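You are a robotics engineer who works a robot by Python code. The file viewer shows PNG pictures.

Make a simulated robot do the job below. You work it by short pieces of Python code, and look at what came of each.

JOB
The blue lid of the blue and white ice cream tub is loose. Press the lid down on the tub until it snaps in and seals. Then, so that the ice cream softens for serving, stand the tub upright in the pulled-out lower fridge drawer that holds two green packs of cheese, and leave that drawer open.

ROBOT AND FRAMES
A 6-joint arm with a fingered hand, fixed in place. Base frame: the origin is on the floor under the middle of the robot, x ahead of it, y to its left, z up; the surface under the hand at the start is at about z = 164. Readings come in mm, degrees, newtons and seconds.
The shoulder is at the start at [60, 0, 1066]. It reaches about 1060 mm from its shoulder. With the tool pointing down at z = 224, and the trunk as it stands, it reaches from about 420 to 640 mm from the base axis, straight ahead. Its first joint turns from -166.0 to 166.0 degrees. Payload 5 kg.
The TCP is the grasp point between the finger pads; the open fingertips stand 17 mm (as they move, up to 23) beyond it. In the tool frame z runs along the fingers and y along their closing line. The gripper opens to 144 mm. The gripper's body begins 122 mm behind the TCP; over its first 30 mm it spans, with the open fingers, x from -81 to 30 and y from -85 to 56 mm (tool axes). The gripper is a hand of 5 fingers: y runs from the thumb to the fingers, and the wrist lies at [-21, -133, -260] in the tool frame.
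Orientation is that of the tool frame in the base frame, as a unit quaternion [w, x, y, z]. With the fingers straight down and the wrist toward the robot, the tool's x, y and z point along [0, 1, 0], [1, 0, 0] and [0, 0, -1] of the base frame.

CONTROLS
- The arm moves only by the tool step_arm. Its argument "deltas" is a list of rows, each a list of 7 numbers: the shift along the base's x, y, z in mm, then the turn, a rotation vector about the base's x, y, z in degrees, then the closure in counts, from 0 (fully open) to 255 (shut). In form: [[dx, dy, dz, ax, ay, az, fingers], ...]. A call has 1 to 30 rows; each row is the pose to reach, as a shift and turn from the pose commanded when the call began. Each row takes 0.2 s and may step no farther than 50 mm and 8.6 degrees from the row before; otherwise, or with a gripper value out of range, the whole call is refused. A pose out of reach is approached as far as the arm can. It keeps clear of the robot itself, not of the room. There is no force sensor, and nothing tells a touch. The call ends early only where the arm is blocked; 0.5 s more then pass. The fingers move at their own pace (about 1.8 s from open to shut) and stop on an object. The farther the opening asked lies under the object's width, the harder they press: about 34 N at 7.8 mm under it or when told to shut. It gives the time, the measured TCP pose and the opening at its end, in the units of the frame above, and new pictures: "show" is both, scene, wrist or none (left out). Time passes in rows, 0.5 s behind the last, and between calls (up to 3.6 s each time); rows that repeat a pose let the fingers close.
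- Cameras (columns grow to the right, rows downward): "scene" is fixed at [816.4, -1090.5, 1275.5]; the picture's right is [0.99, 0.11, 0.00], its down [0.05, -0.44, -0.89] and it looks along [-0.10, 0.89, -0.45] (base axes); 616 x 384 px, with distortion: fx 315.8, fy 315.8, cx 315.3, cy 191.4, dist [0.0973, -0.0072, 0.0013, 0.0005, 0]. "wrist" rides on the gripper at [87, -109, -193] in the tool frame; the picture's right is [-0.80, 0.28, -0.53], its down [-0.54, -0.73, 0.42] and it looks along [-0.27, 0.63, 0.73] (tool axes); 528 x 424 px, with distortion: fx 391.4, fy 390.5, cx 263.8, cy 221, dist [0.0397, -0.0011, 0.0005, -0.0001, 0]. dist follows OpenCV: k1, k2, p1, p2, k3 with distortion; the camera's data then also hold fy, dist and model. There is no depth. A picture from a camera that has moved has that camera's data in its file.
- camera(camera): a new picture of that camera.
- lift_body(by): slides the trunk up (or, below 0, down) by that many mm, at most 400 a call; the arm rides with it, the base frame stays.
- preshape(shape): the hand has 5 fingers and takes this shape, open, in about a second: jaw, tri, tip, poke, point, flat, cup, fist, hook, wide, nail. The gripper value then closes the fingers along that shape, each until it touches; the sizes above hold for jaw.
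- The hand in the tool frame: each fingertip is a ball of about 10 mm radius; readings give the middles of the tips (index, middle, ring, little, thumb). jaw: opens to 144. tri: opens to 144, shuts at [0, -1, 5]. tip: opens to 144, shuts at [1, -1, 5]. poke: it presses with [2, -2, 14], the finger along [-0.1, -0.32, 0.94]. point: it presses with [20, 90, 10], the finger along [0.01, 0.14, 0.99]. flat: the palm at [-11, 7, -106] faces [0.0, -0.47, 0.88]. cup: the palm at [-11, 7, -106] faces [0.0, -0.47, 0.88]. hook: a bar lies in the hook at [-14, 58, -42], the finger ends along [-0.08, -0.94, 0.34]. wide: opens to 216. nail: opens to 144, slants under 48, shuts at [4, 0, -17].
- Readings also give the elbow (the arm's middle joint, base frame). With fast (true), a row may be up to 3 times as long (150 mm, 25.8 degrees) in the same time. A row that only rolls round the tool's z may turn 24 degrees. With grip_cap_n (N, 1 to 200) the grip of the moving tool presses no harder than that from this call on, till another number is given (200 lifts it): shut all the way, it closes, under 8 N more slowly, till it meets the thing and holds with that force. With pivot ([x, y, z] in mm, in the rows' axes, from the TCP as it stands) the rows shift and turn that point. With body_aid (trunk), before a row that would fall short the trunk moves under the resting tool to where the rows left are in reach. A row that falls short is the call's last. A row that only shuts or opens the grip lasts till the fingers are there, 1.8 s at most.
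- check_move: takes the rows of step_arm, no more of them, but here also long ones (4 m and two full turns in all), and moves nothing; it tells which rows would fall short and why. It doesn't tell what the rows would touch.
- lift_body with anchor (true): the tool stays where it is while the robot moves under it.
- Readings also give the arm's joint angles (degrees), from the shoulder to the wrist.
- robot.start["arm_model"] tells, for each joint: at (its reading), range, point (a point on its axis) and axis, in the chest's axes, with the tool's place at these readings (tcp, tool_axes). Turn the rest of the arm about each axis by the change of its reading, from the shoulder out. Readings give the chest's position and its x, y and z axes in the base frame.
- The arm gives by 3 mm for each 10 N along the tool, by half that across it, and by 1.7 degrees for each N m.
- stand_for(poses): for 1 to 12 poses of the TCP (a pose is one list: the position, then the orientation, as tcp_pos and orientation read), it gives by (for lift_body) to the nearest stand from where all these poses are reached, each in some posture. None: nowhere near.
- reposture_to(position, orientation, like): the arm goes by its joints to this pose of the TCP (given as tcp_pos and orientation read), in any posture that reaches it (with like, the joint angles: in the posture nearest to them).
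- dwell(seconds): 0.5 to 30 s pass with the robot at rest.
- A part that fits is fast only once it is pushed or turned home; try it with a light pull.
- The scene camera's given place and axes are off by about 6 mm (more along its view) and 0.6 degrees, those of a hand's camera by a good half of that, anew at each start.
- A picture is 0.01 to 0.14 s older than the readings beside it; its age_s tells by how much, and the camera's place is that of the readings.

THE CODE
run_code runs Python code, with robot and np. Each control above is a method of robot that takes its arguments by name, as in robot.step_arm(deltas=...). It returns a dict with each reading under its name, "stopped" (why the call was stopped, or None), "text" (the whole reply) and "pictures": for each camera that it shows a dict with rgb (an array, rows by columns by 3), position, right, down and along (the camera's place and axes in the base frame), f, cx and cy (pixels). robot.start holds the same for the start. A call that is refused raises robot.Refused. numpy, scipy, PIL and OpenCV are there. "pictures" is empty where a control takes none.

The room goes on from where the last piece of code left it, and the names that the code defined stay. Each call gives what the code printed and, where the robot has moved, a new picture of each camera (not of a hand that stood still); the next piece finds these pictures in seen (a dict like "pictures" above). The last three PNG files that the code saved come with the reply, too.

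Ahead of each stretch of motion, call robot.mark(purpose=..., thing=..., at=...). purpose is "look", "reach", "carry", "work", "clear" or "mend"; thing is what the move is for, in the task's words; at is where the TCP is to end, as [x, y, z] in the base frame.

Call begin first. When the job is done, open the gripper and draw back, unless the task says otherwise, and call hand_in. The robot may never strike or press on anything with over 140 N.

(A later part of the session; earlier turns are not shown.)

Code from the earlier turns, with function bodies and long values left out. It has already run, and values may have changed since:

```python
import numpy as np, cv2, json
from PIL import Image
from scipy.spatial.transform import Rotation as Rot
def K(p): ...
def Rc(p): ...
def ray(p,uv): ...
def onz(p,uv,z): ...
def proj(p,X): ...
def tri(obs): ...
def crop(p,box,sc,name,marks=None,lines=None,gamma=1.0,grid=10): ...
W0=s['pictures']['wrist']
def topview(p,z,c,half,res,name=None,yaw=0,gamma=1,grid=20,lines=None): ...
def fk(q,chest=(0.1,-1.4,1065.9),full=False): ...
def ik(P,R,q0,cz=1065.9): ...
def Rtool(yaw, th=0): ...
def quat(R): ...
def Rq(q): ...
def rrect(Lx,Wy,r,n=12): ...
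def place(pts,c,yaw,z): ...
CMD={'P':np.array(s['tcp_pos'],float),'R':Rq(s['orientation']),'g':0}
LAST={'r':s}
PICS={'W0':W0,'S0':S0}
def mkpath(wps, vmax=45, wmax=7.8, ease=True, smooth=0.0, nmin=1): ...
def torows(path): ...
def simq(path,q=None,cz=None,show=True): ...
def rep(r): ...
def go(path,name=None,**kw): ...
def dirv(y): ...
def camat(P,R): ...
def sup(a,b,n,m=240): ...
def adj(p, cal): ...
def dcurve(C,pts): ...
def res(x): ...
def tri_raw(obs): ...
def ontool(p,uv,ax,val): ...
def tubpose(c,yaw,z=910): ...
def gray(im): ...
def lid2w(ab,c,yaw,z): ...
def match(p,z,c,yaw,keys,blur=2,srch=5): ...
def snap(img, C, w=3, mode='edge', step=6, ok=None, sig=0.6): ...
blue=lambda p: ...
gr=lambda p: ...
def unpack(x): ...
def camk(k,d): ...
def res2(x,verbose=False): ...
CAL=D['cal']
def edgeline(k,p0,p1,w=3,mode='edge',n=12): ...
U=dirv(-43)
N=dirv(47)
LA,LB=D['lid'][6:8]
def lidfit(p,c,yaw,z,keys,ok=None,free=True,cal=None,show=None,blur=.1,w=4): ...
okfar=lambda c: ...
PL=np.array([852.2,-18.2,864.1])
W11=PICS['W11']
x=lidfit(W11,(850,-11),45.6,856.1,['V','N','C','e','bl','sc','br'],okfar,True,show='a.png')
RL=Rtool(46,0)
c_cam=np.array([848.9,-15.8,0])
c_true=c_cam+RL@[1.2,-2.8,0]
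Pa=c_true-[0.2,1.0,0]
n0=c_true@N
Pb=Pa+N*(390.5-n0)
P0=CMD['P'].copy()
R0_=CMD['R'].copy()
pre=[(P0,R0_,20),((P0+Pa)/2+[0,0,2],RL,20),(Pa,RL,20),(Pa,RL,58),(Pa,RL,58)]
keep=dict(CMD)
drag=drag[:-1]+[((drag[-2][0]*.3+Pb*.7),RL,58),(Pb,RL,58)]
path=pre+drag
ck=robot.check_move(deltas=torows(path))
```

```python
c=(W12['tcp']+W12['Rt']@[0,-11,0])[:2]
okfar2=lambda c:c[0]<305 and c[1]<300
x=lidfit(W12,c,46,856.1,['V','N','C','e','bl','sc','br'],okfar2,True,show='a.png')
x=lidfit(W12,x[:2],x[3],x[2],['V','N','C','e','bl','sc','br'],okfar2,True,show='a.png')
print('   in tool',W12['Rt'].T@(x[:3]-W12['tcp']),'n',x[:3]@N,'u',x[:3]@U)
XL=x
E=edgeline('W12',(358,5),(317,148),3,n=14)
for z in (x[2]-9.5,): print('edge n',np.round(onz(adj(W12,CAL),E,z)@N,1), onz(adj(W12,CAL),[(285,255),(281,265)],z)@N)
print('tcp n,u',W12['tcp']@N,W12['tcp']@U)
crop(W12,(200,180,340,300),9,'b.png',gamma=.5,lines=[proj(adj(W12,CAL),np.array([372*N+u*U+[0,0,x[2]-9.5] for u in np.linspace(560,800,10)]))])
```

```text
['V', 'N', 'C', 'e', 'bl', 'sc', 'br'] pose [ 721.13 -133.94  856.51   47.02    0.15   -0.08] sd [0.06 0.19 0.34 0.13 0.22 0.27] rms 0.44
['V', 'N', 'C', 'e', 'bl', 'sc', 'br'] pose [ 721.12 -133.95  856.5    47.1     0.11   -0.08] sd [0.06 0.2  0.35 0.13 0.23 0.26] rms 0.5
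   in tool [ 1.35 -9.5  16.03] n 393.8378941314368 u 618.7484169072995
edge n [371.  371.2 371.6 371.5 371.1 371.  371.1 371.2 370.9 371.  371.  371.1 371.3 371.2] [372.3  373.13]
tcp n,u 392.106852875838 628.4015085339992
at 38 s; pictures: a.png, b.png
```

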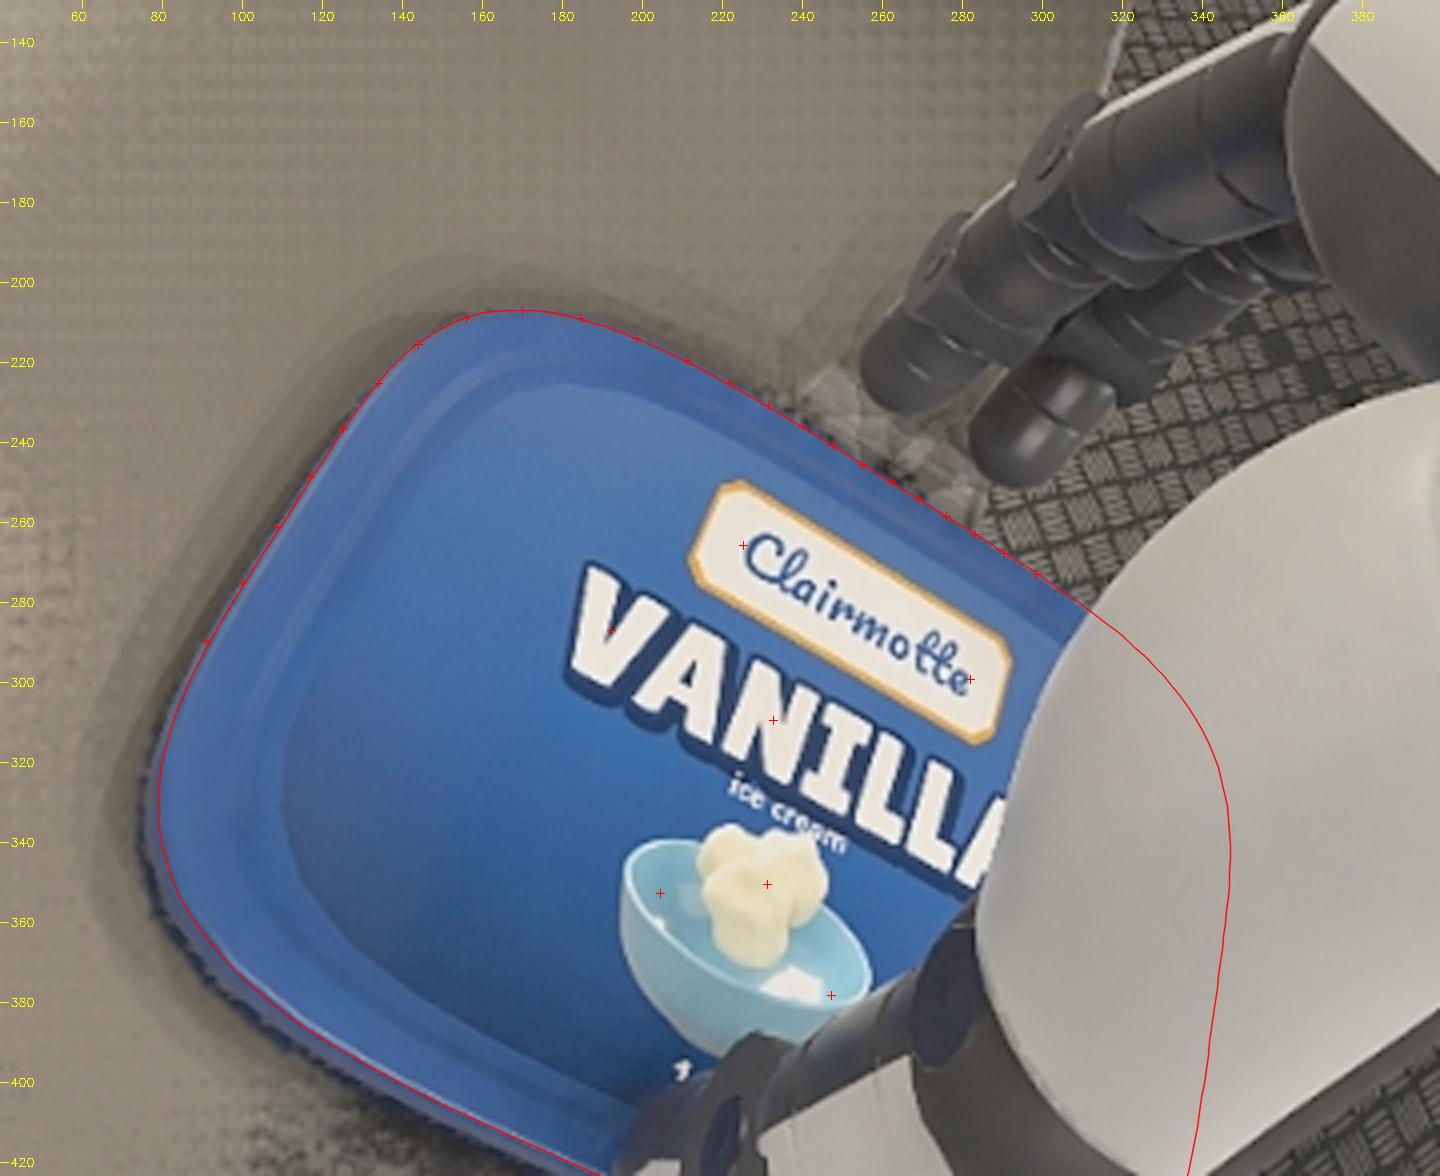

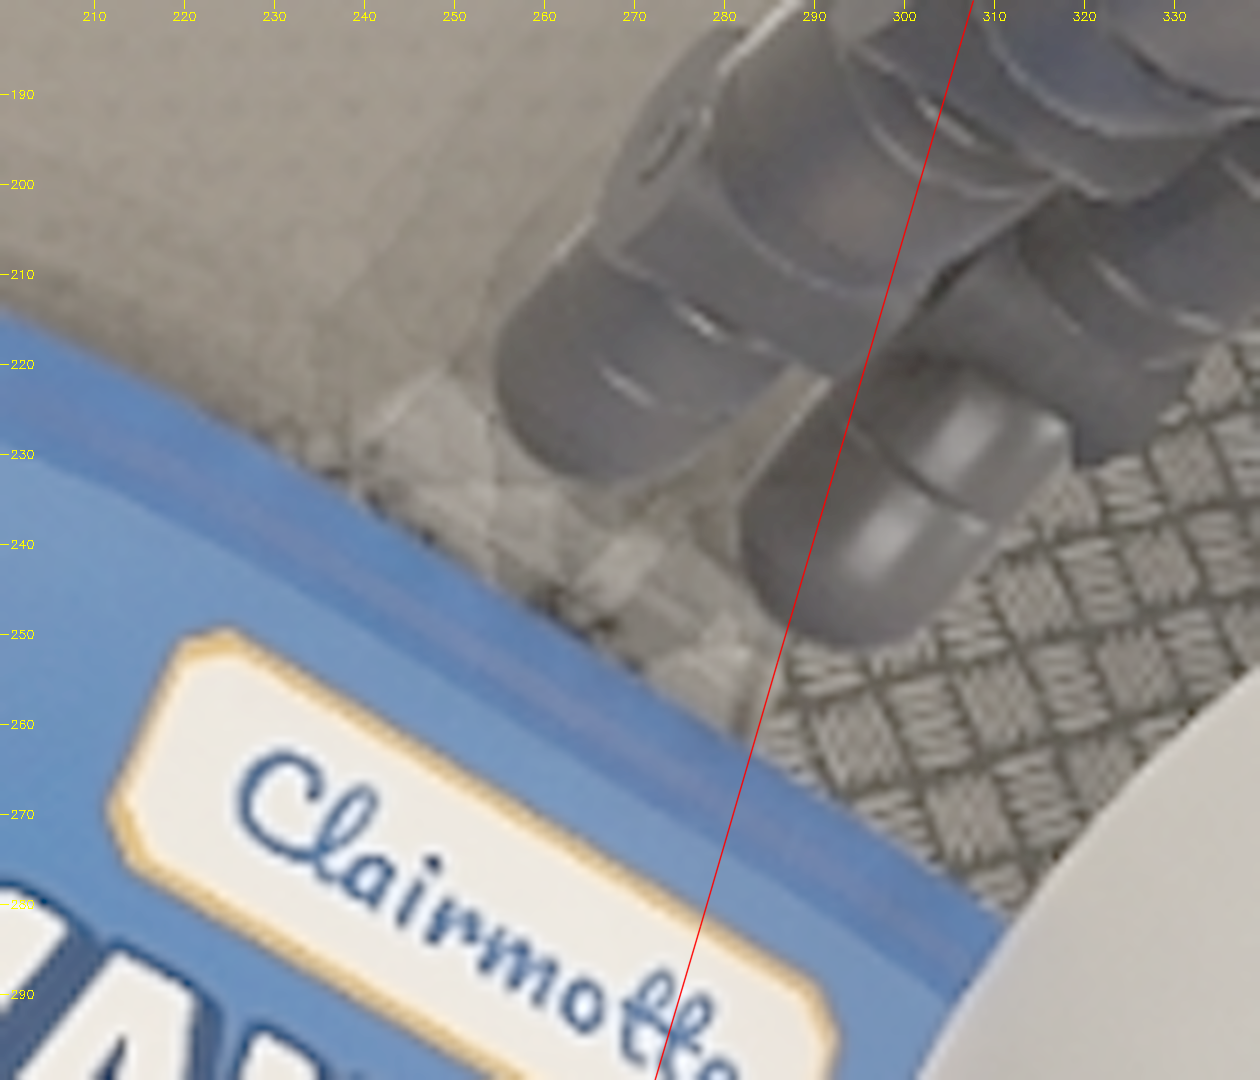

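```python
RL=Rtool(46,0);RE=Rtool(47,0)
P1=CMD['P']-9*N
def nu(n,u,z): return n*N+u*U+np.array([0,0,z])
PE=nu(348.0,616.8,857.6)
path=[(CMD['P']-5*N+[0,0,1.5],RL,58),(P1+[0,0,2.5],RL,58),(P1+[0,0,7],RL,58),(P1+[0,0,13],RL,58),
      (P1*.75+nu(348,616.8,866)*.25+[0,0,16],RL,40),(P1*.3+nu(348,616.8,866)*.7+[0,0,15],RE,16),(PE+[0,0,20],RE,16),(PE+[0,0,10],RE,16),(PE+[0,0,3],RE,16),(PE,RE,16)]
robot.mark(purpose='reach',thing='blue lid',at=[float(v) for v in PE])
r=go(path,'13',grip_cap_n=14)
W13=PICS['W13']
crop(PICS['S13'],(270,140,360,215),14,'c.png',gamma=.7)
okfar3=lambda c:c[0]<245 and c[1]<260
x=lidfit(W13,XL[:2]-9*N[:2],47,856.3,['V','N','C','e','bl','sc','br','A','1L'],okfar3,True,show='a.png')
print('   in tool',W13['Rt'].T@(x[:3]-W13['tcp']),'n',x[:3]@N,'u',x[:3]@U)
```

```text
t 40.7 stopped None tcp [ 687.6 -166.2  857.4] err [-0.83 -0.05 -0.2 ] rot err [ 0.    0.   -0.23] w 134.0
 q [9.9, 19.8, 0.0, 103.1, -49.1, 36.0, 54.1] chest [-0.1, -0.3, 989.1] tips [[12.1, 77.0, 5.7], [-12.2, 77.1, 4.4], [-35.4, -9.7, -79.0], [-51.9, -11.2, -88.4], [0.2, -78.5, 4.3]]
['V', 'N', 'C', 'e', 'bl', 'sc', 'A'] pose [ 713.26 -146.51  856.06   47.83    0.06    0.08] sd [0.08 0.14 0.25 0.11 0.21 0.2 ] rms 0.36
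   in tool [31.92  5.21  1.34] n 379.290759099204 u 621.5641511055528
at 41 s; pictures: scene, wrist, c.png, a.png
```

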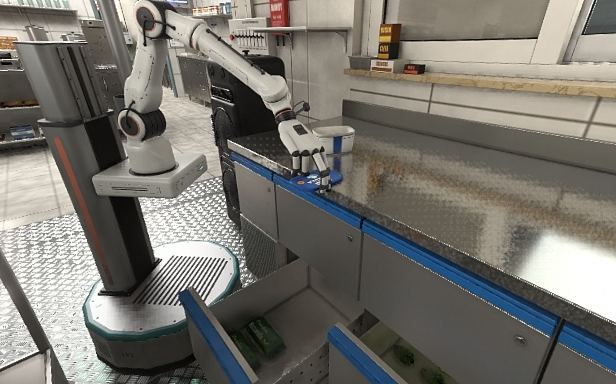

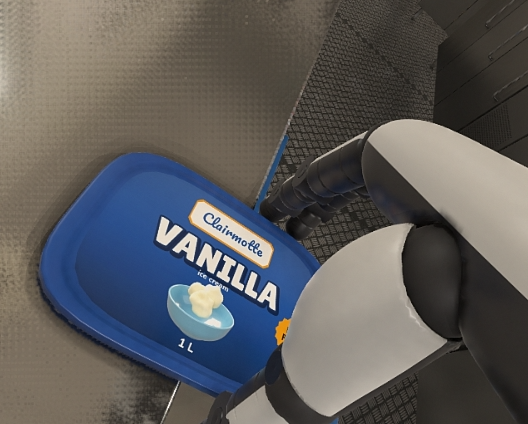

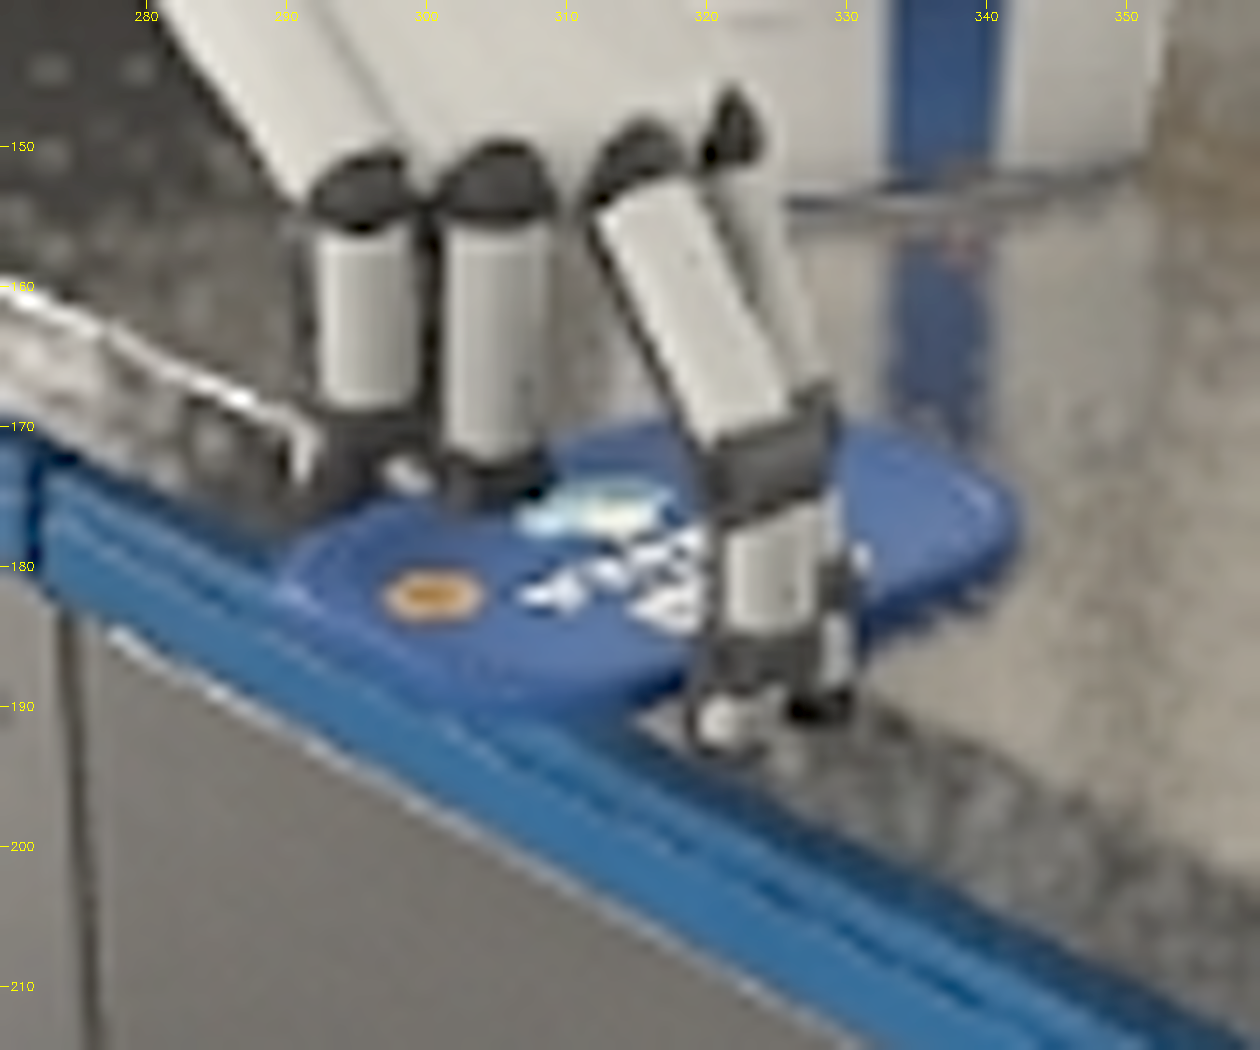

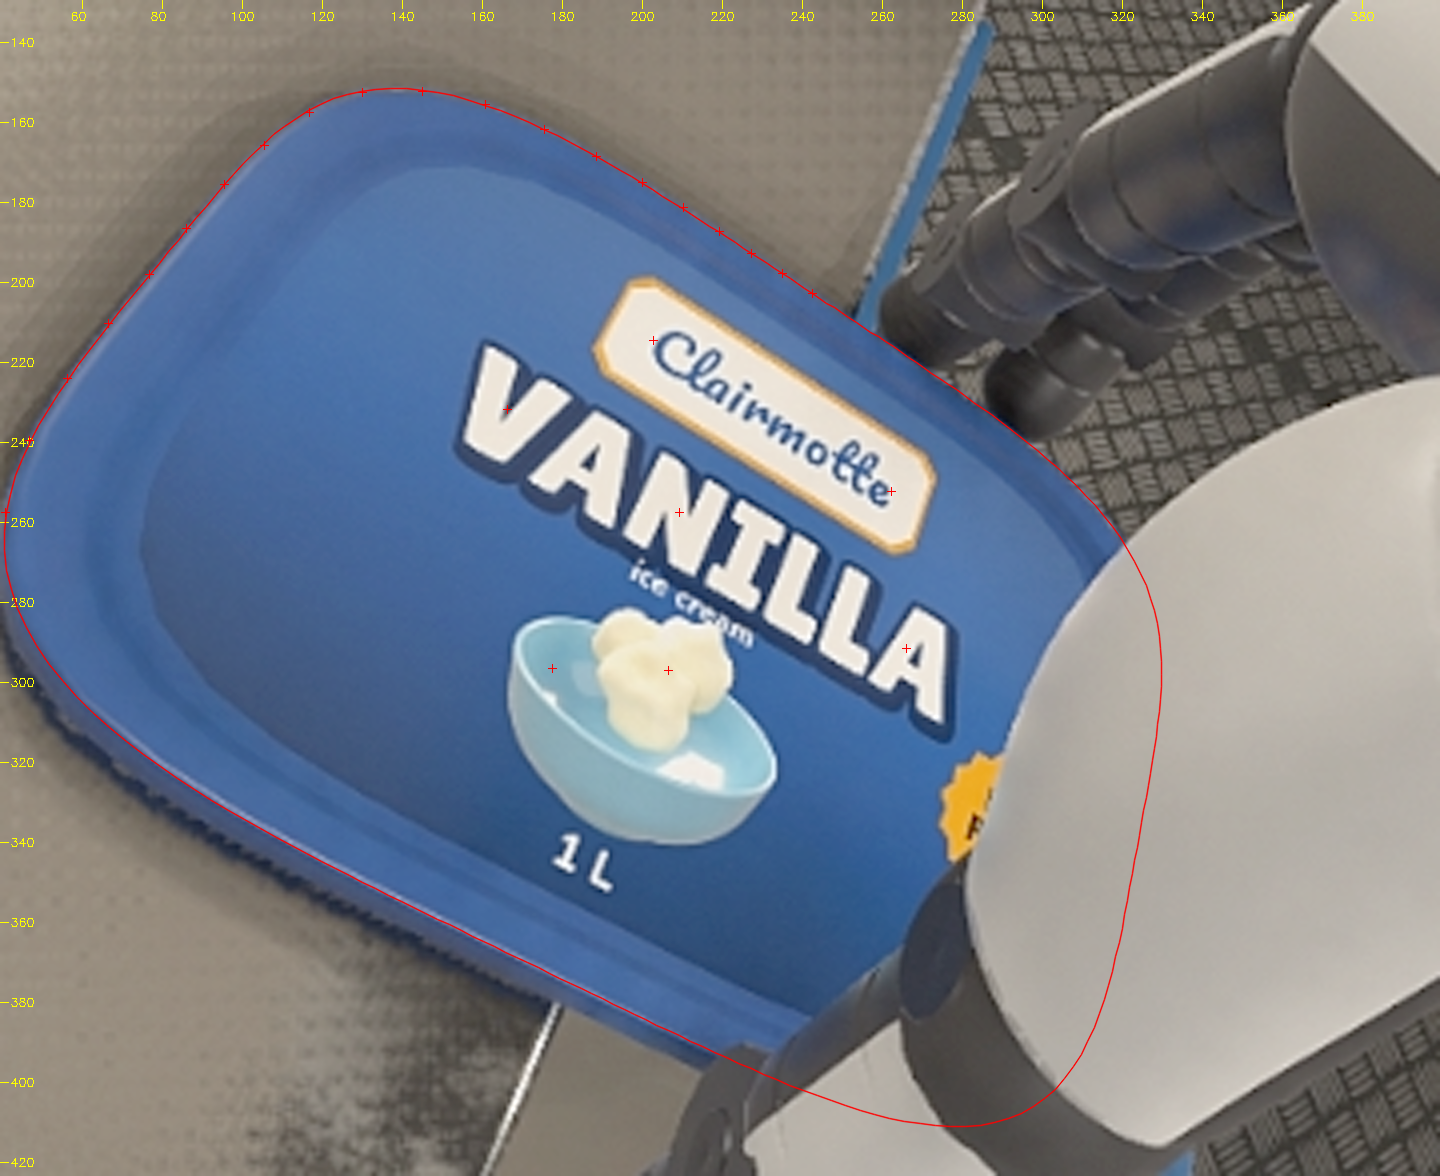

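```python
PE2=PE+2.2*U+1.0*N+[0,0,.5];RE=Rtool(47.6,0)
path=[(PE2,RE,34),(PE2,RE,72),(PE2,RE,72),(PE2,RE,72)]
robot.mark(purpose='reach',thing='blue lid',at=[float(v) for v in PE2])
r=go(path,'14',grip_cap_n=14)
W14=PICS['W14']
x=lidfit(W14,x[:2],47.8,856.3,['V','N','C','e','bl','sc','br','A'],okfar3,True,show='a.png')
print('   in tool',W14['Rt'].T@(x[:3]-W14['tcp']),'n',x[:3]@N,'u',x[:3]@U)
pc=adj(W13,CAL)
crop(W13,(150,350,240,410),14,'b.png',gamma=.6,lines=[proj(pc,place(sup(LA,LB,4),(713.26,-146.51),47.83,z)) for z in (856.9,849.9,846.9)])
```

```text
t 42.6 stopped None tcp [ 689.4 -167.8  858.8] err [-1.33 -0.89  0.7 ] rot err [-0.15  0.06  0.05] w 112.3
 q [10.1, 20.1, 0.0, 102.7, -48.2, 35.6, 52.4] chest [-0.1, -0.4, 989.1] tips [[11.9, 66.2, 5.8], [-11.0, 65.2, 4.2], [-34.4, -9.0, -90.0], [-52.0, -8.6, -98.3], [-0.4, -67.9, 4.3]]
['V', 'N', 'C', 'e', 'bl', 'sc', 'br', 'A'] pose [ 713.99 -144.42  856.67   48.31    0.33    0.23] sd [0.07 0.13 0.23 0.11 0.19 0.2 ] rms 0.37
   in tool [33.85  2.42  2.04] n 381.3169616765961 u 620.6706129599853
at 43 s; pictures: scene, wrist, a.png, b.png
```

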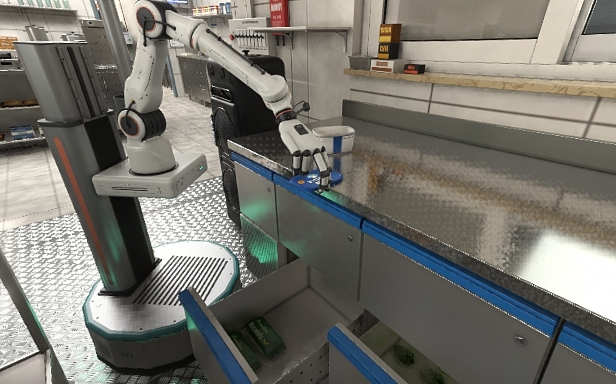

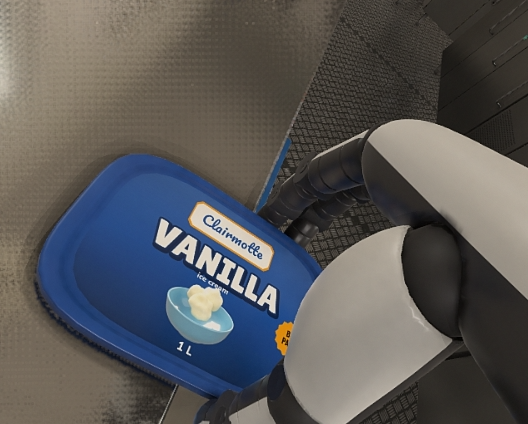

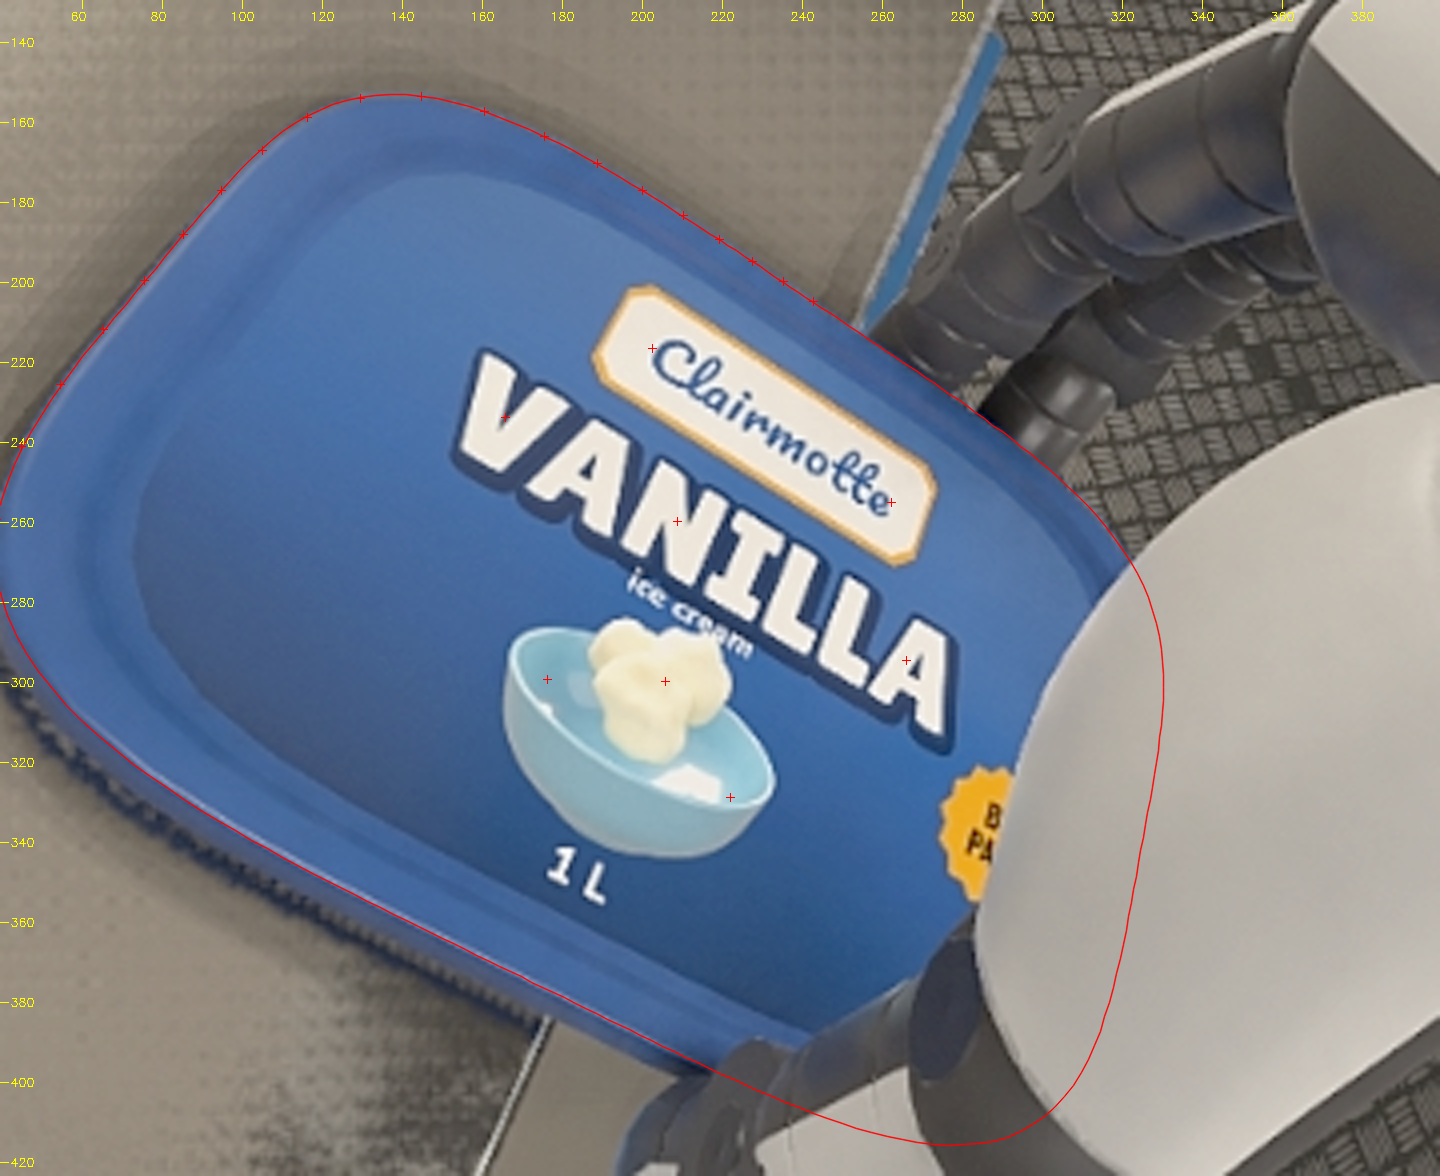

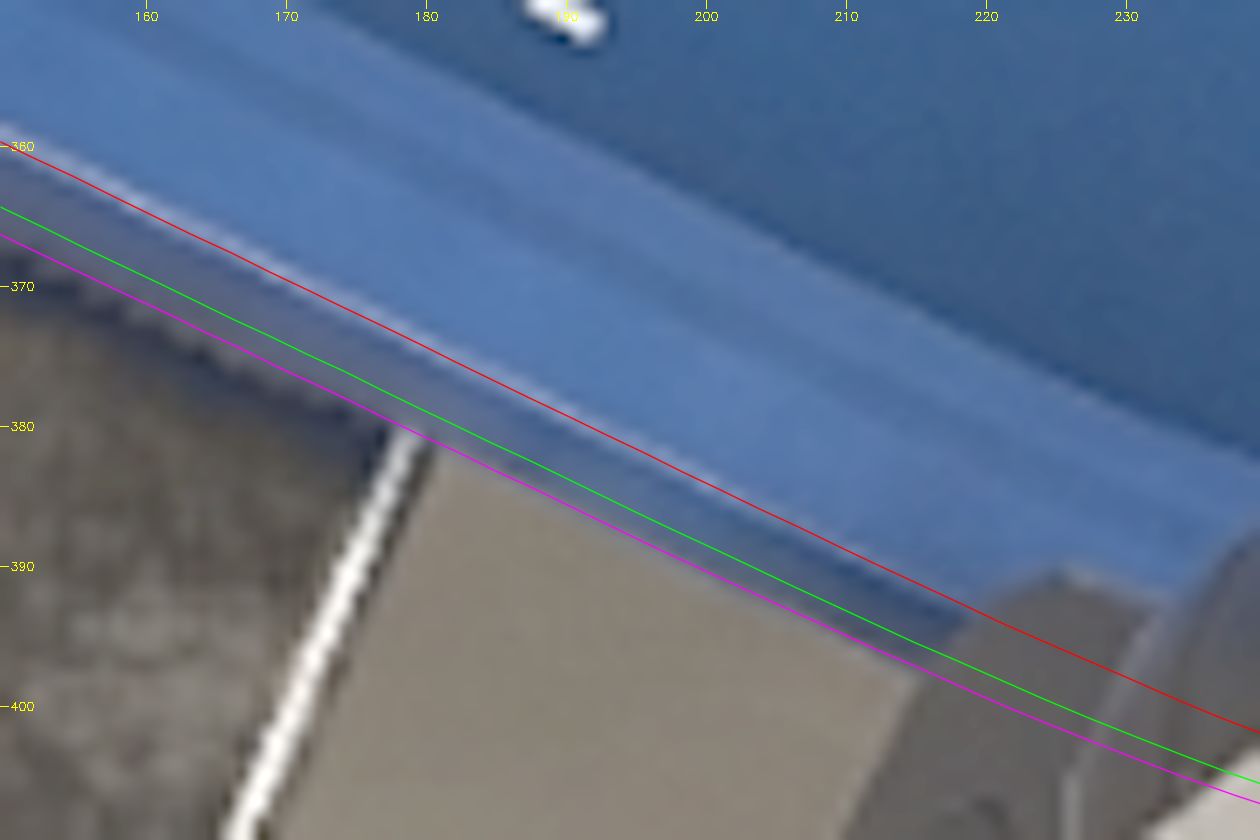

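```python
path=[(PE2+[0,0,z]+n*N,RE,72) for z,n in ((2.5,0),(7,0),(13,1),(20,6),(27,18),(32,30))]
robot.mark(purpose='carry',thing='blue lid',at=[716,147,945])
r=go(path,'15')
W15=PICS['W15']
c=W15['tcp']+W15['Rt']@[33.85,2.4,2]
crop(PICS['S15'],(280,130,370,205),14,'c.png',gamma=.7)
x=lidfit(W15,c[:2],48.3,c[2],['V','N','C','e','bl','sc','br','A'],okfar3,True,show='a.png')
print('   in tool',W15['Rt'].T@(x[:3]-W15['tcp']),'n',x[:3]@N,'u',x[:3]@U)
```

```text
t 44.3 stopped None tcp [ 711.2 -143.9  890.5] err [0.01 1.07 0.4 ] rot err [-0.2   0.16  0.05] w 112.3
 q [7.5, 20.4, 0.0, 97.3, -46.8, 42.1, 48.4] chest [-0.1, -0.3, 989.1] tips [[11.9, 66.2, 5.8], [-11.0, 65.2, 4.2], [-36.2, -6.6, -92.7], [-52.6, -6.5, -100.1], [-0.4, -67.9, 4.3]]
['V', 'N', 'C', 'e', 'bl', 'sc', 'br', 'A'] pose [ 733.62 -123.75  888.38   48.39    0.36    0.32] sd [0.07 0.13 0.23 0.11 0.19 0.2 ] rms 0.39
   in tool [30.    2.99  1.99] n 409.8189102674187 u 620.931218103932
at 44 s; pictures: scene, wrist, c.png, a.png
```

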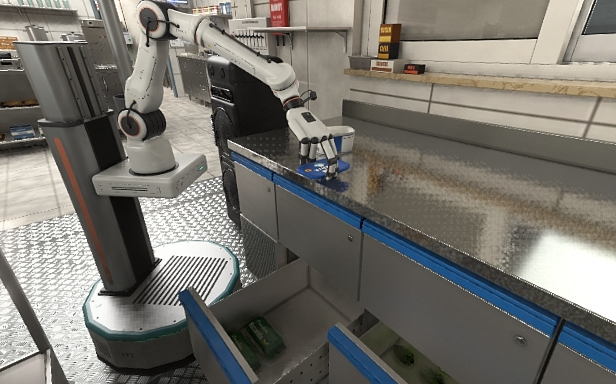

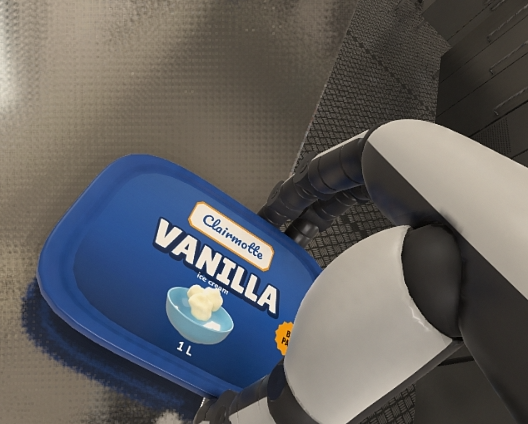

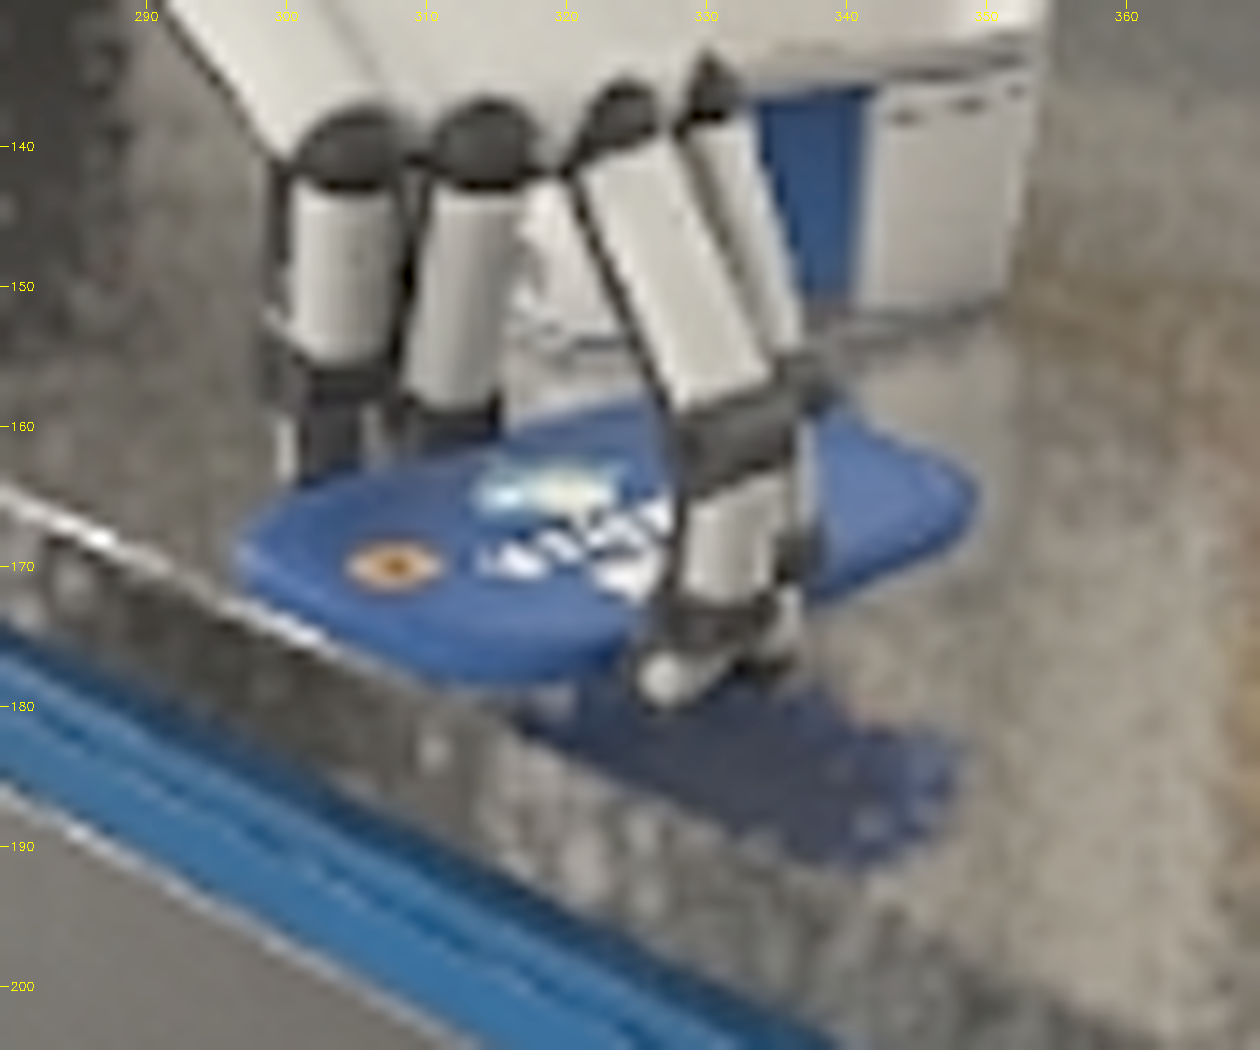

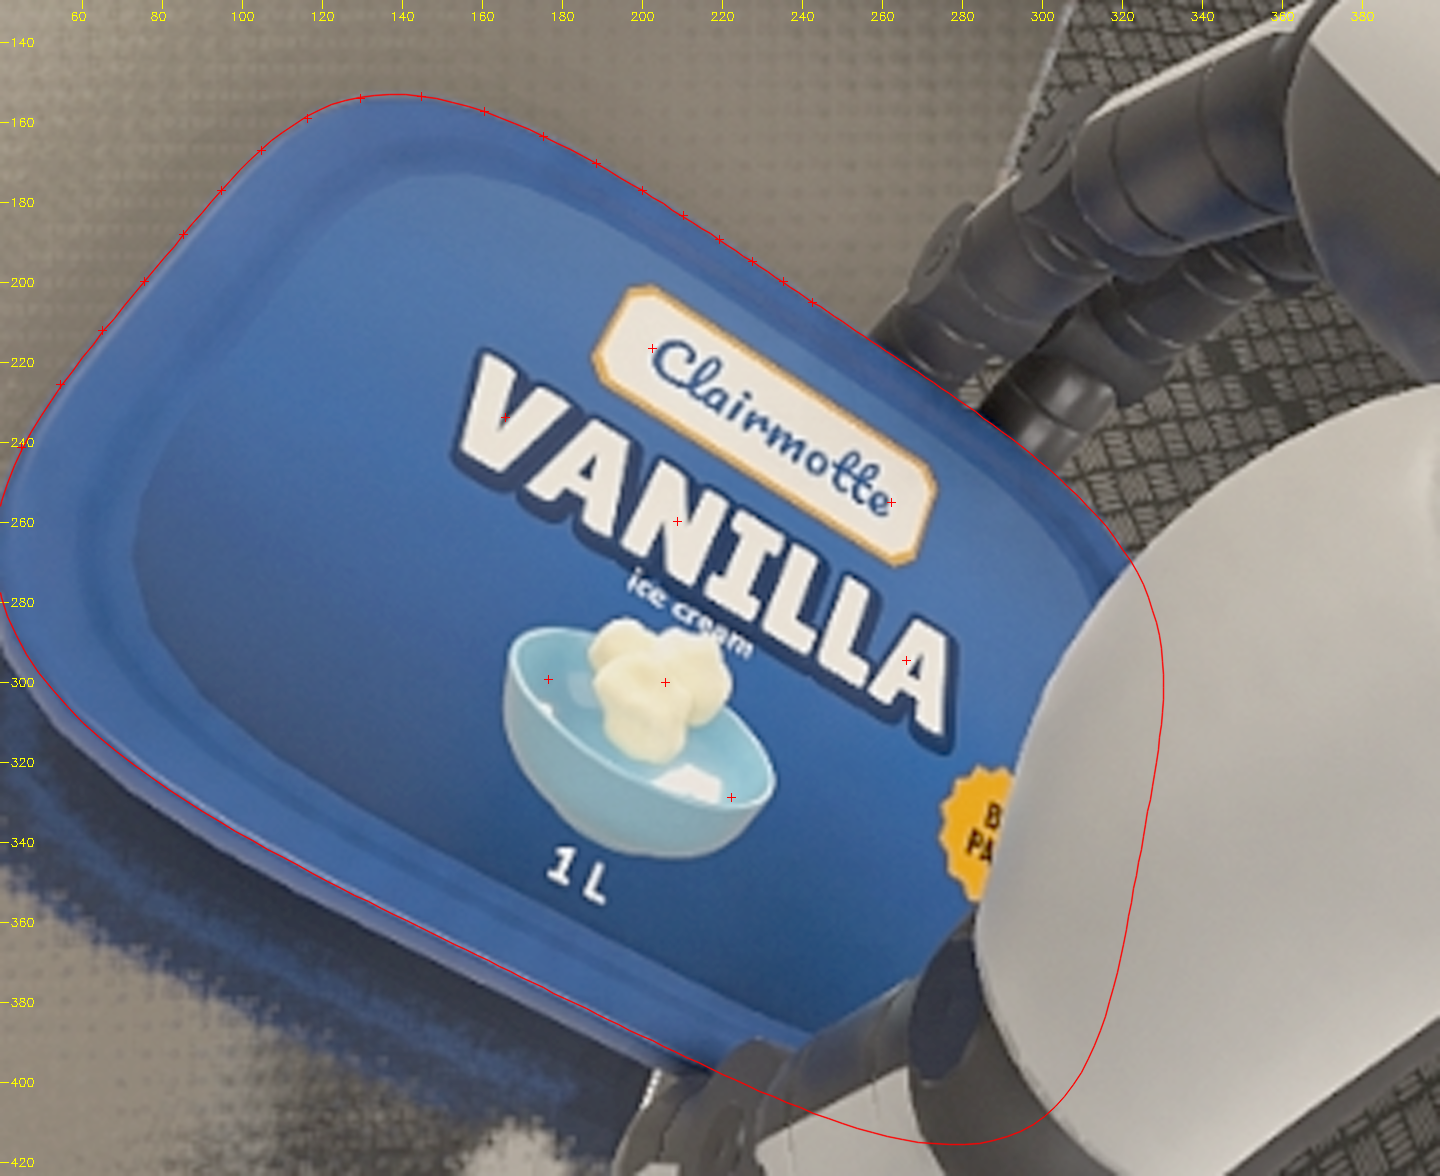

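```python
WK=[k for k in PICS if k[0]=='W']
MP=np.mean([PICS[k]['Rt'].T@(PICS[k]['position']-PICS[k]['tcp']) for k in WK],0)
MR=Rot.from_matrix([Rc(PICS[k])@PICS[k]['Rt'] for k in WK]).mean().as_matrix()
print(MP,np.std([PICS[k]['Rt'].T@(PICS[k]['position']-PICS[k]['tcp']) for k in WK],0),MR)
def camT(P,R,p=None):
    q=dict(W0 if p is None else p);q['tcp']=np.array(P,float);q['Rt']=R;q['position']=P+R@MP
    q['right'],q['down'],q['along']=MR@R.T
    return q
def lid_in_tool(p,show=None):
    q=camT(np.zeros(3),Rtool(0,0),p)
    x=lidfit(q,(32,-2.7),0.7,-2,['V','N','C','e','bl','sc','br','A'],okfar3,True,show=show)
    return x
XT=lid_in_tool(W14);XT=lid_in_tool(W15)
LIDP=XT[:3];LIDR=Rot.from_euler('xyz',[XT[4],XT[5],XT[3]],degrees=True).as_matrix()   # for the tool at the origin, Rtool(0,0)
def tool_for_lid(c,yaw):
    A=Rot.from_euler('z',yaw,degrees=True).as_matrix()@LIDR.T
    return np.array(c,float)-A@LIDP,A@Rtool(0,0)
TC=np.array([748.0,159.8]);TY=21.2;RZ=937.7;RA,RB=80.25,55.0
ims=[]
for da,db,h in ((-25,-45,50),(-40,-70,45),(-20,-90,45),(-10,-20,40)):
    c=np.r_[TC,RZ+h]+da*dirv(TY)+db*dirv(TY+90)
    P,R=tool_for_lid(c,TY);q=adj(camT(P,R,W15),CAL)
    im=np.ascontiguousarray(W15['rgb'].copy())
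    cv2.polylines(im,[np.round(proj(q,place(sup(RA,RB,4),TC,TY,RZ))).astype(np.int32)],False,(255,0,0),1)
    cv2.polylines(im,[np.round(proj(q,place(sup(70,46,4),TC,TY,850))).astype(np.int32)],False,(0,255,0),1)
    ims.append(im);print(P,ik(P,R,LAST['r']['joint angles'],989))
Image.fromarray(np.vstack([np.hstack(ims[:2]),np.hstack(ims[2:])])).save('a.png')
```

```text
[  87.29 -108.21 -192.54] [0.91 0.59 0.71] [[-0.8   0.28 -0.53]
 [-0.54 -0.73  0.42]
 [-0.27  0.63  0.73]]
['V', 'N', 'C', 'e', 'bl', 'sc', 'br', 'A'] pose [32.13 -3.08 -1.63  0.69  0.32  0.06] sd [0.07 0.13 0.24 0.11 0.2  0.2 ] rms 0.41
['V', 'N', 'C', 'e', 'bl', 'sc', 'br', 'A'] pose [32.11 -3.09 -1.64  0.71  0.32  0.08] sd [0.07 0.14 0.24 0.11 0.19 0.2 ] rms 0.41
[709.8  100.46 989.28] (array([-20.7 ,  30.19,   0.  ,  68.99, -68.24,  99.55,  65.21]), np.float64(4.707567520808981e-13))
[704.85  71.73 984.28] (array([-18.34,  27.61,   0.  ,  73.56, -66.84,  95.56,  66.31]), np.float64(3.5637962149414873e-13))
[730.73  60.32 984.28] (array([-16.61,  31.6 ,   0.  ,  67.54, -67.  ,  96.29,  63.38]), np.float64(4.0800853728823995e-13))
[714.74 129.2  979.28] (array([-22.96,  33.29,   0.  ,  65.63, -69.02, 101.66,  65.88]), np.float64(3.7164239634767296e-13))
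at 44 s; pictures: a.png
```

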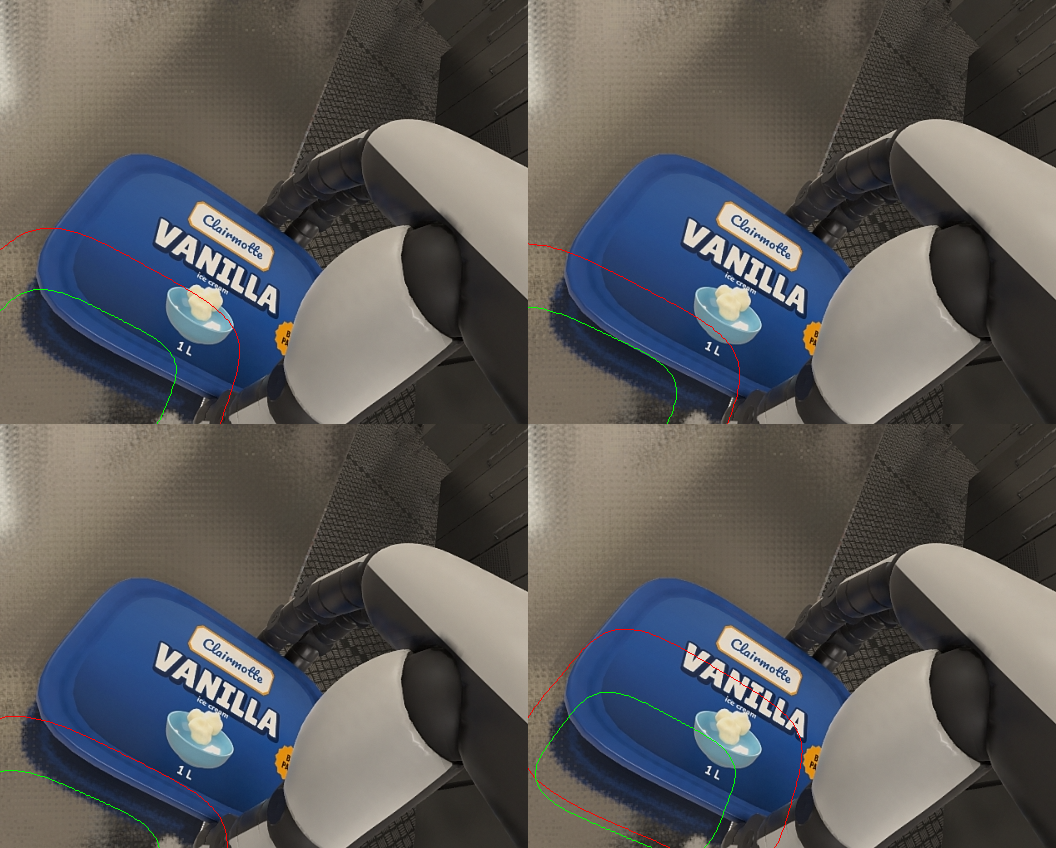

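```python
c=np.r_[TC,RZ+40]-7*dirv(TY)-12*dirv(TY+90)
PH,RH=tool_for_lid(c,TY)
path=mkpath([((718,-40,975),Rtool(35,0),72),(PH,RH,72)],vmax=34,smooth=1.5)
for P,R,g in path: print(np.round(P))
robot.mark(purpose='carry',thing='blue lid',at=[float(v) for v in tool_for_lid(np.r_[TC,RZ+5],TY)[0]])
r=go(path,'16')
W16=PICS['W16']
lid_in_tool(W16)
q=adj(camT(CMD['P'],CMD['R'],W16),CAL)
crop(W16,(0,140,280,424),5,'a.png',gamma=.7,lines=[proj(q,place(sup(RA,RB,4),TC,TY,RZ))])
crop(PICS['S16'],(295,95,375,165),16,'b.png',gamma=.8)
```

```text
[ 712. -132.  900.]
[ 714. -107.  921.]
[715. -82. 941.]
[717. -55. 958.]
[717. -26. 970.]
[717.   4. 976.]
[717.  37. 977.]
[716.  69. 978.]
[715. 102. 978.]
[715. 126. 979.]
[715. 138. 979.]
t 47.5 stopped None tcp [715.5 137.5 979.4] err [ 0.85 -0.24  0.12] rot err [ 0.04  0.15 -0.1 ] w 112.3
 q [-23.4, 33.6, 0.0, 64.9, -69.2, 102.6, 65.6] chest [2.3, 0.6, 990.7] tips [[11.9, 66.2, 5.8], [-11.0, 65.2, 4.2], [-36.2, -6.6, -92.7], [-52.6, -6.5, -100.1], [-0.4, -67.9, 4.3]]
['V', 'N', 'C', 'e', 'bl', 'sc', 'br', 'A'] pose [32.15 -3.17 -1.72  0.75  0.3   0.08] sd [0.07 0.13 0.23 0.11 0.19 0.2 ] rms 0.39
at 47 s; pictures: scene, wrist, a.png, b.png
```

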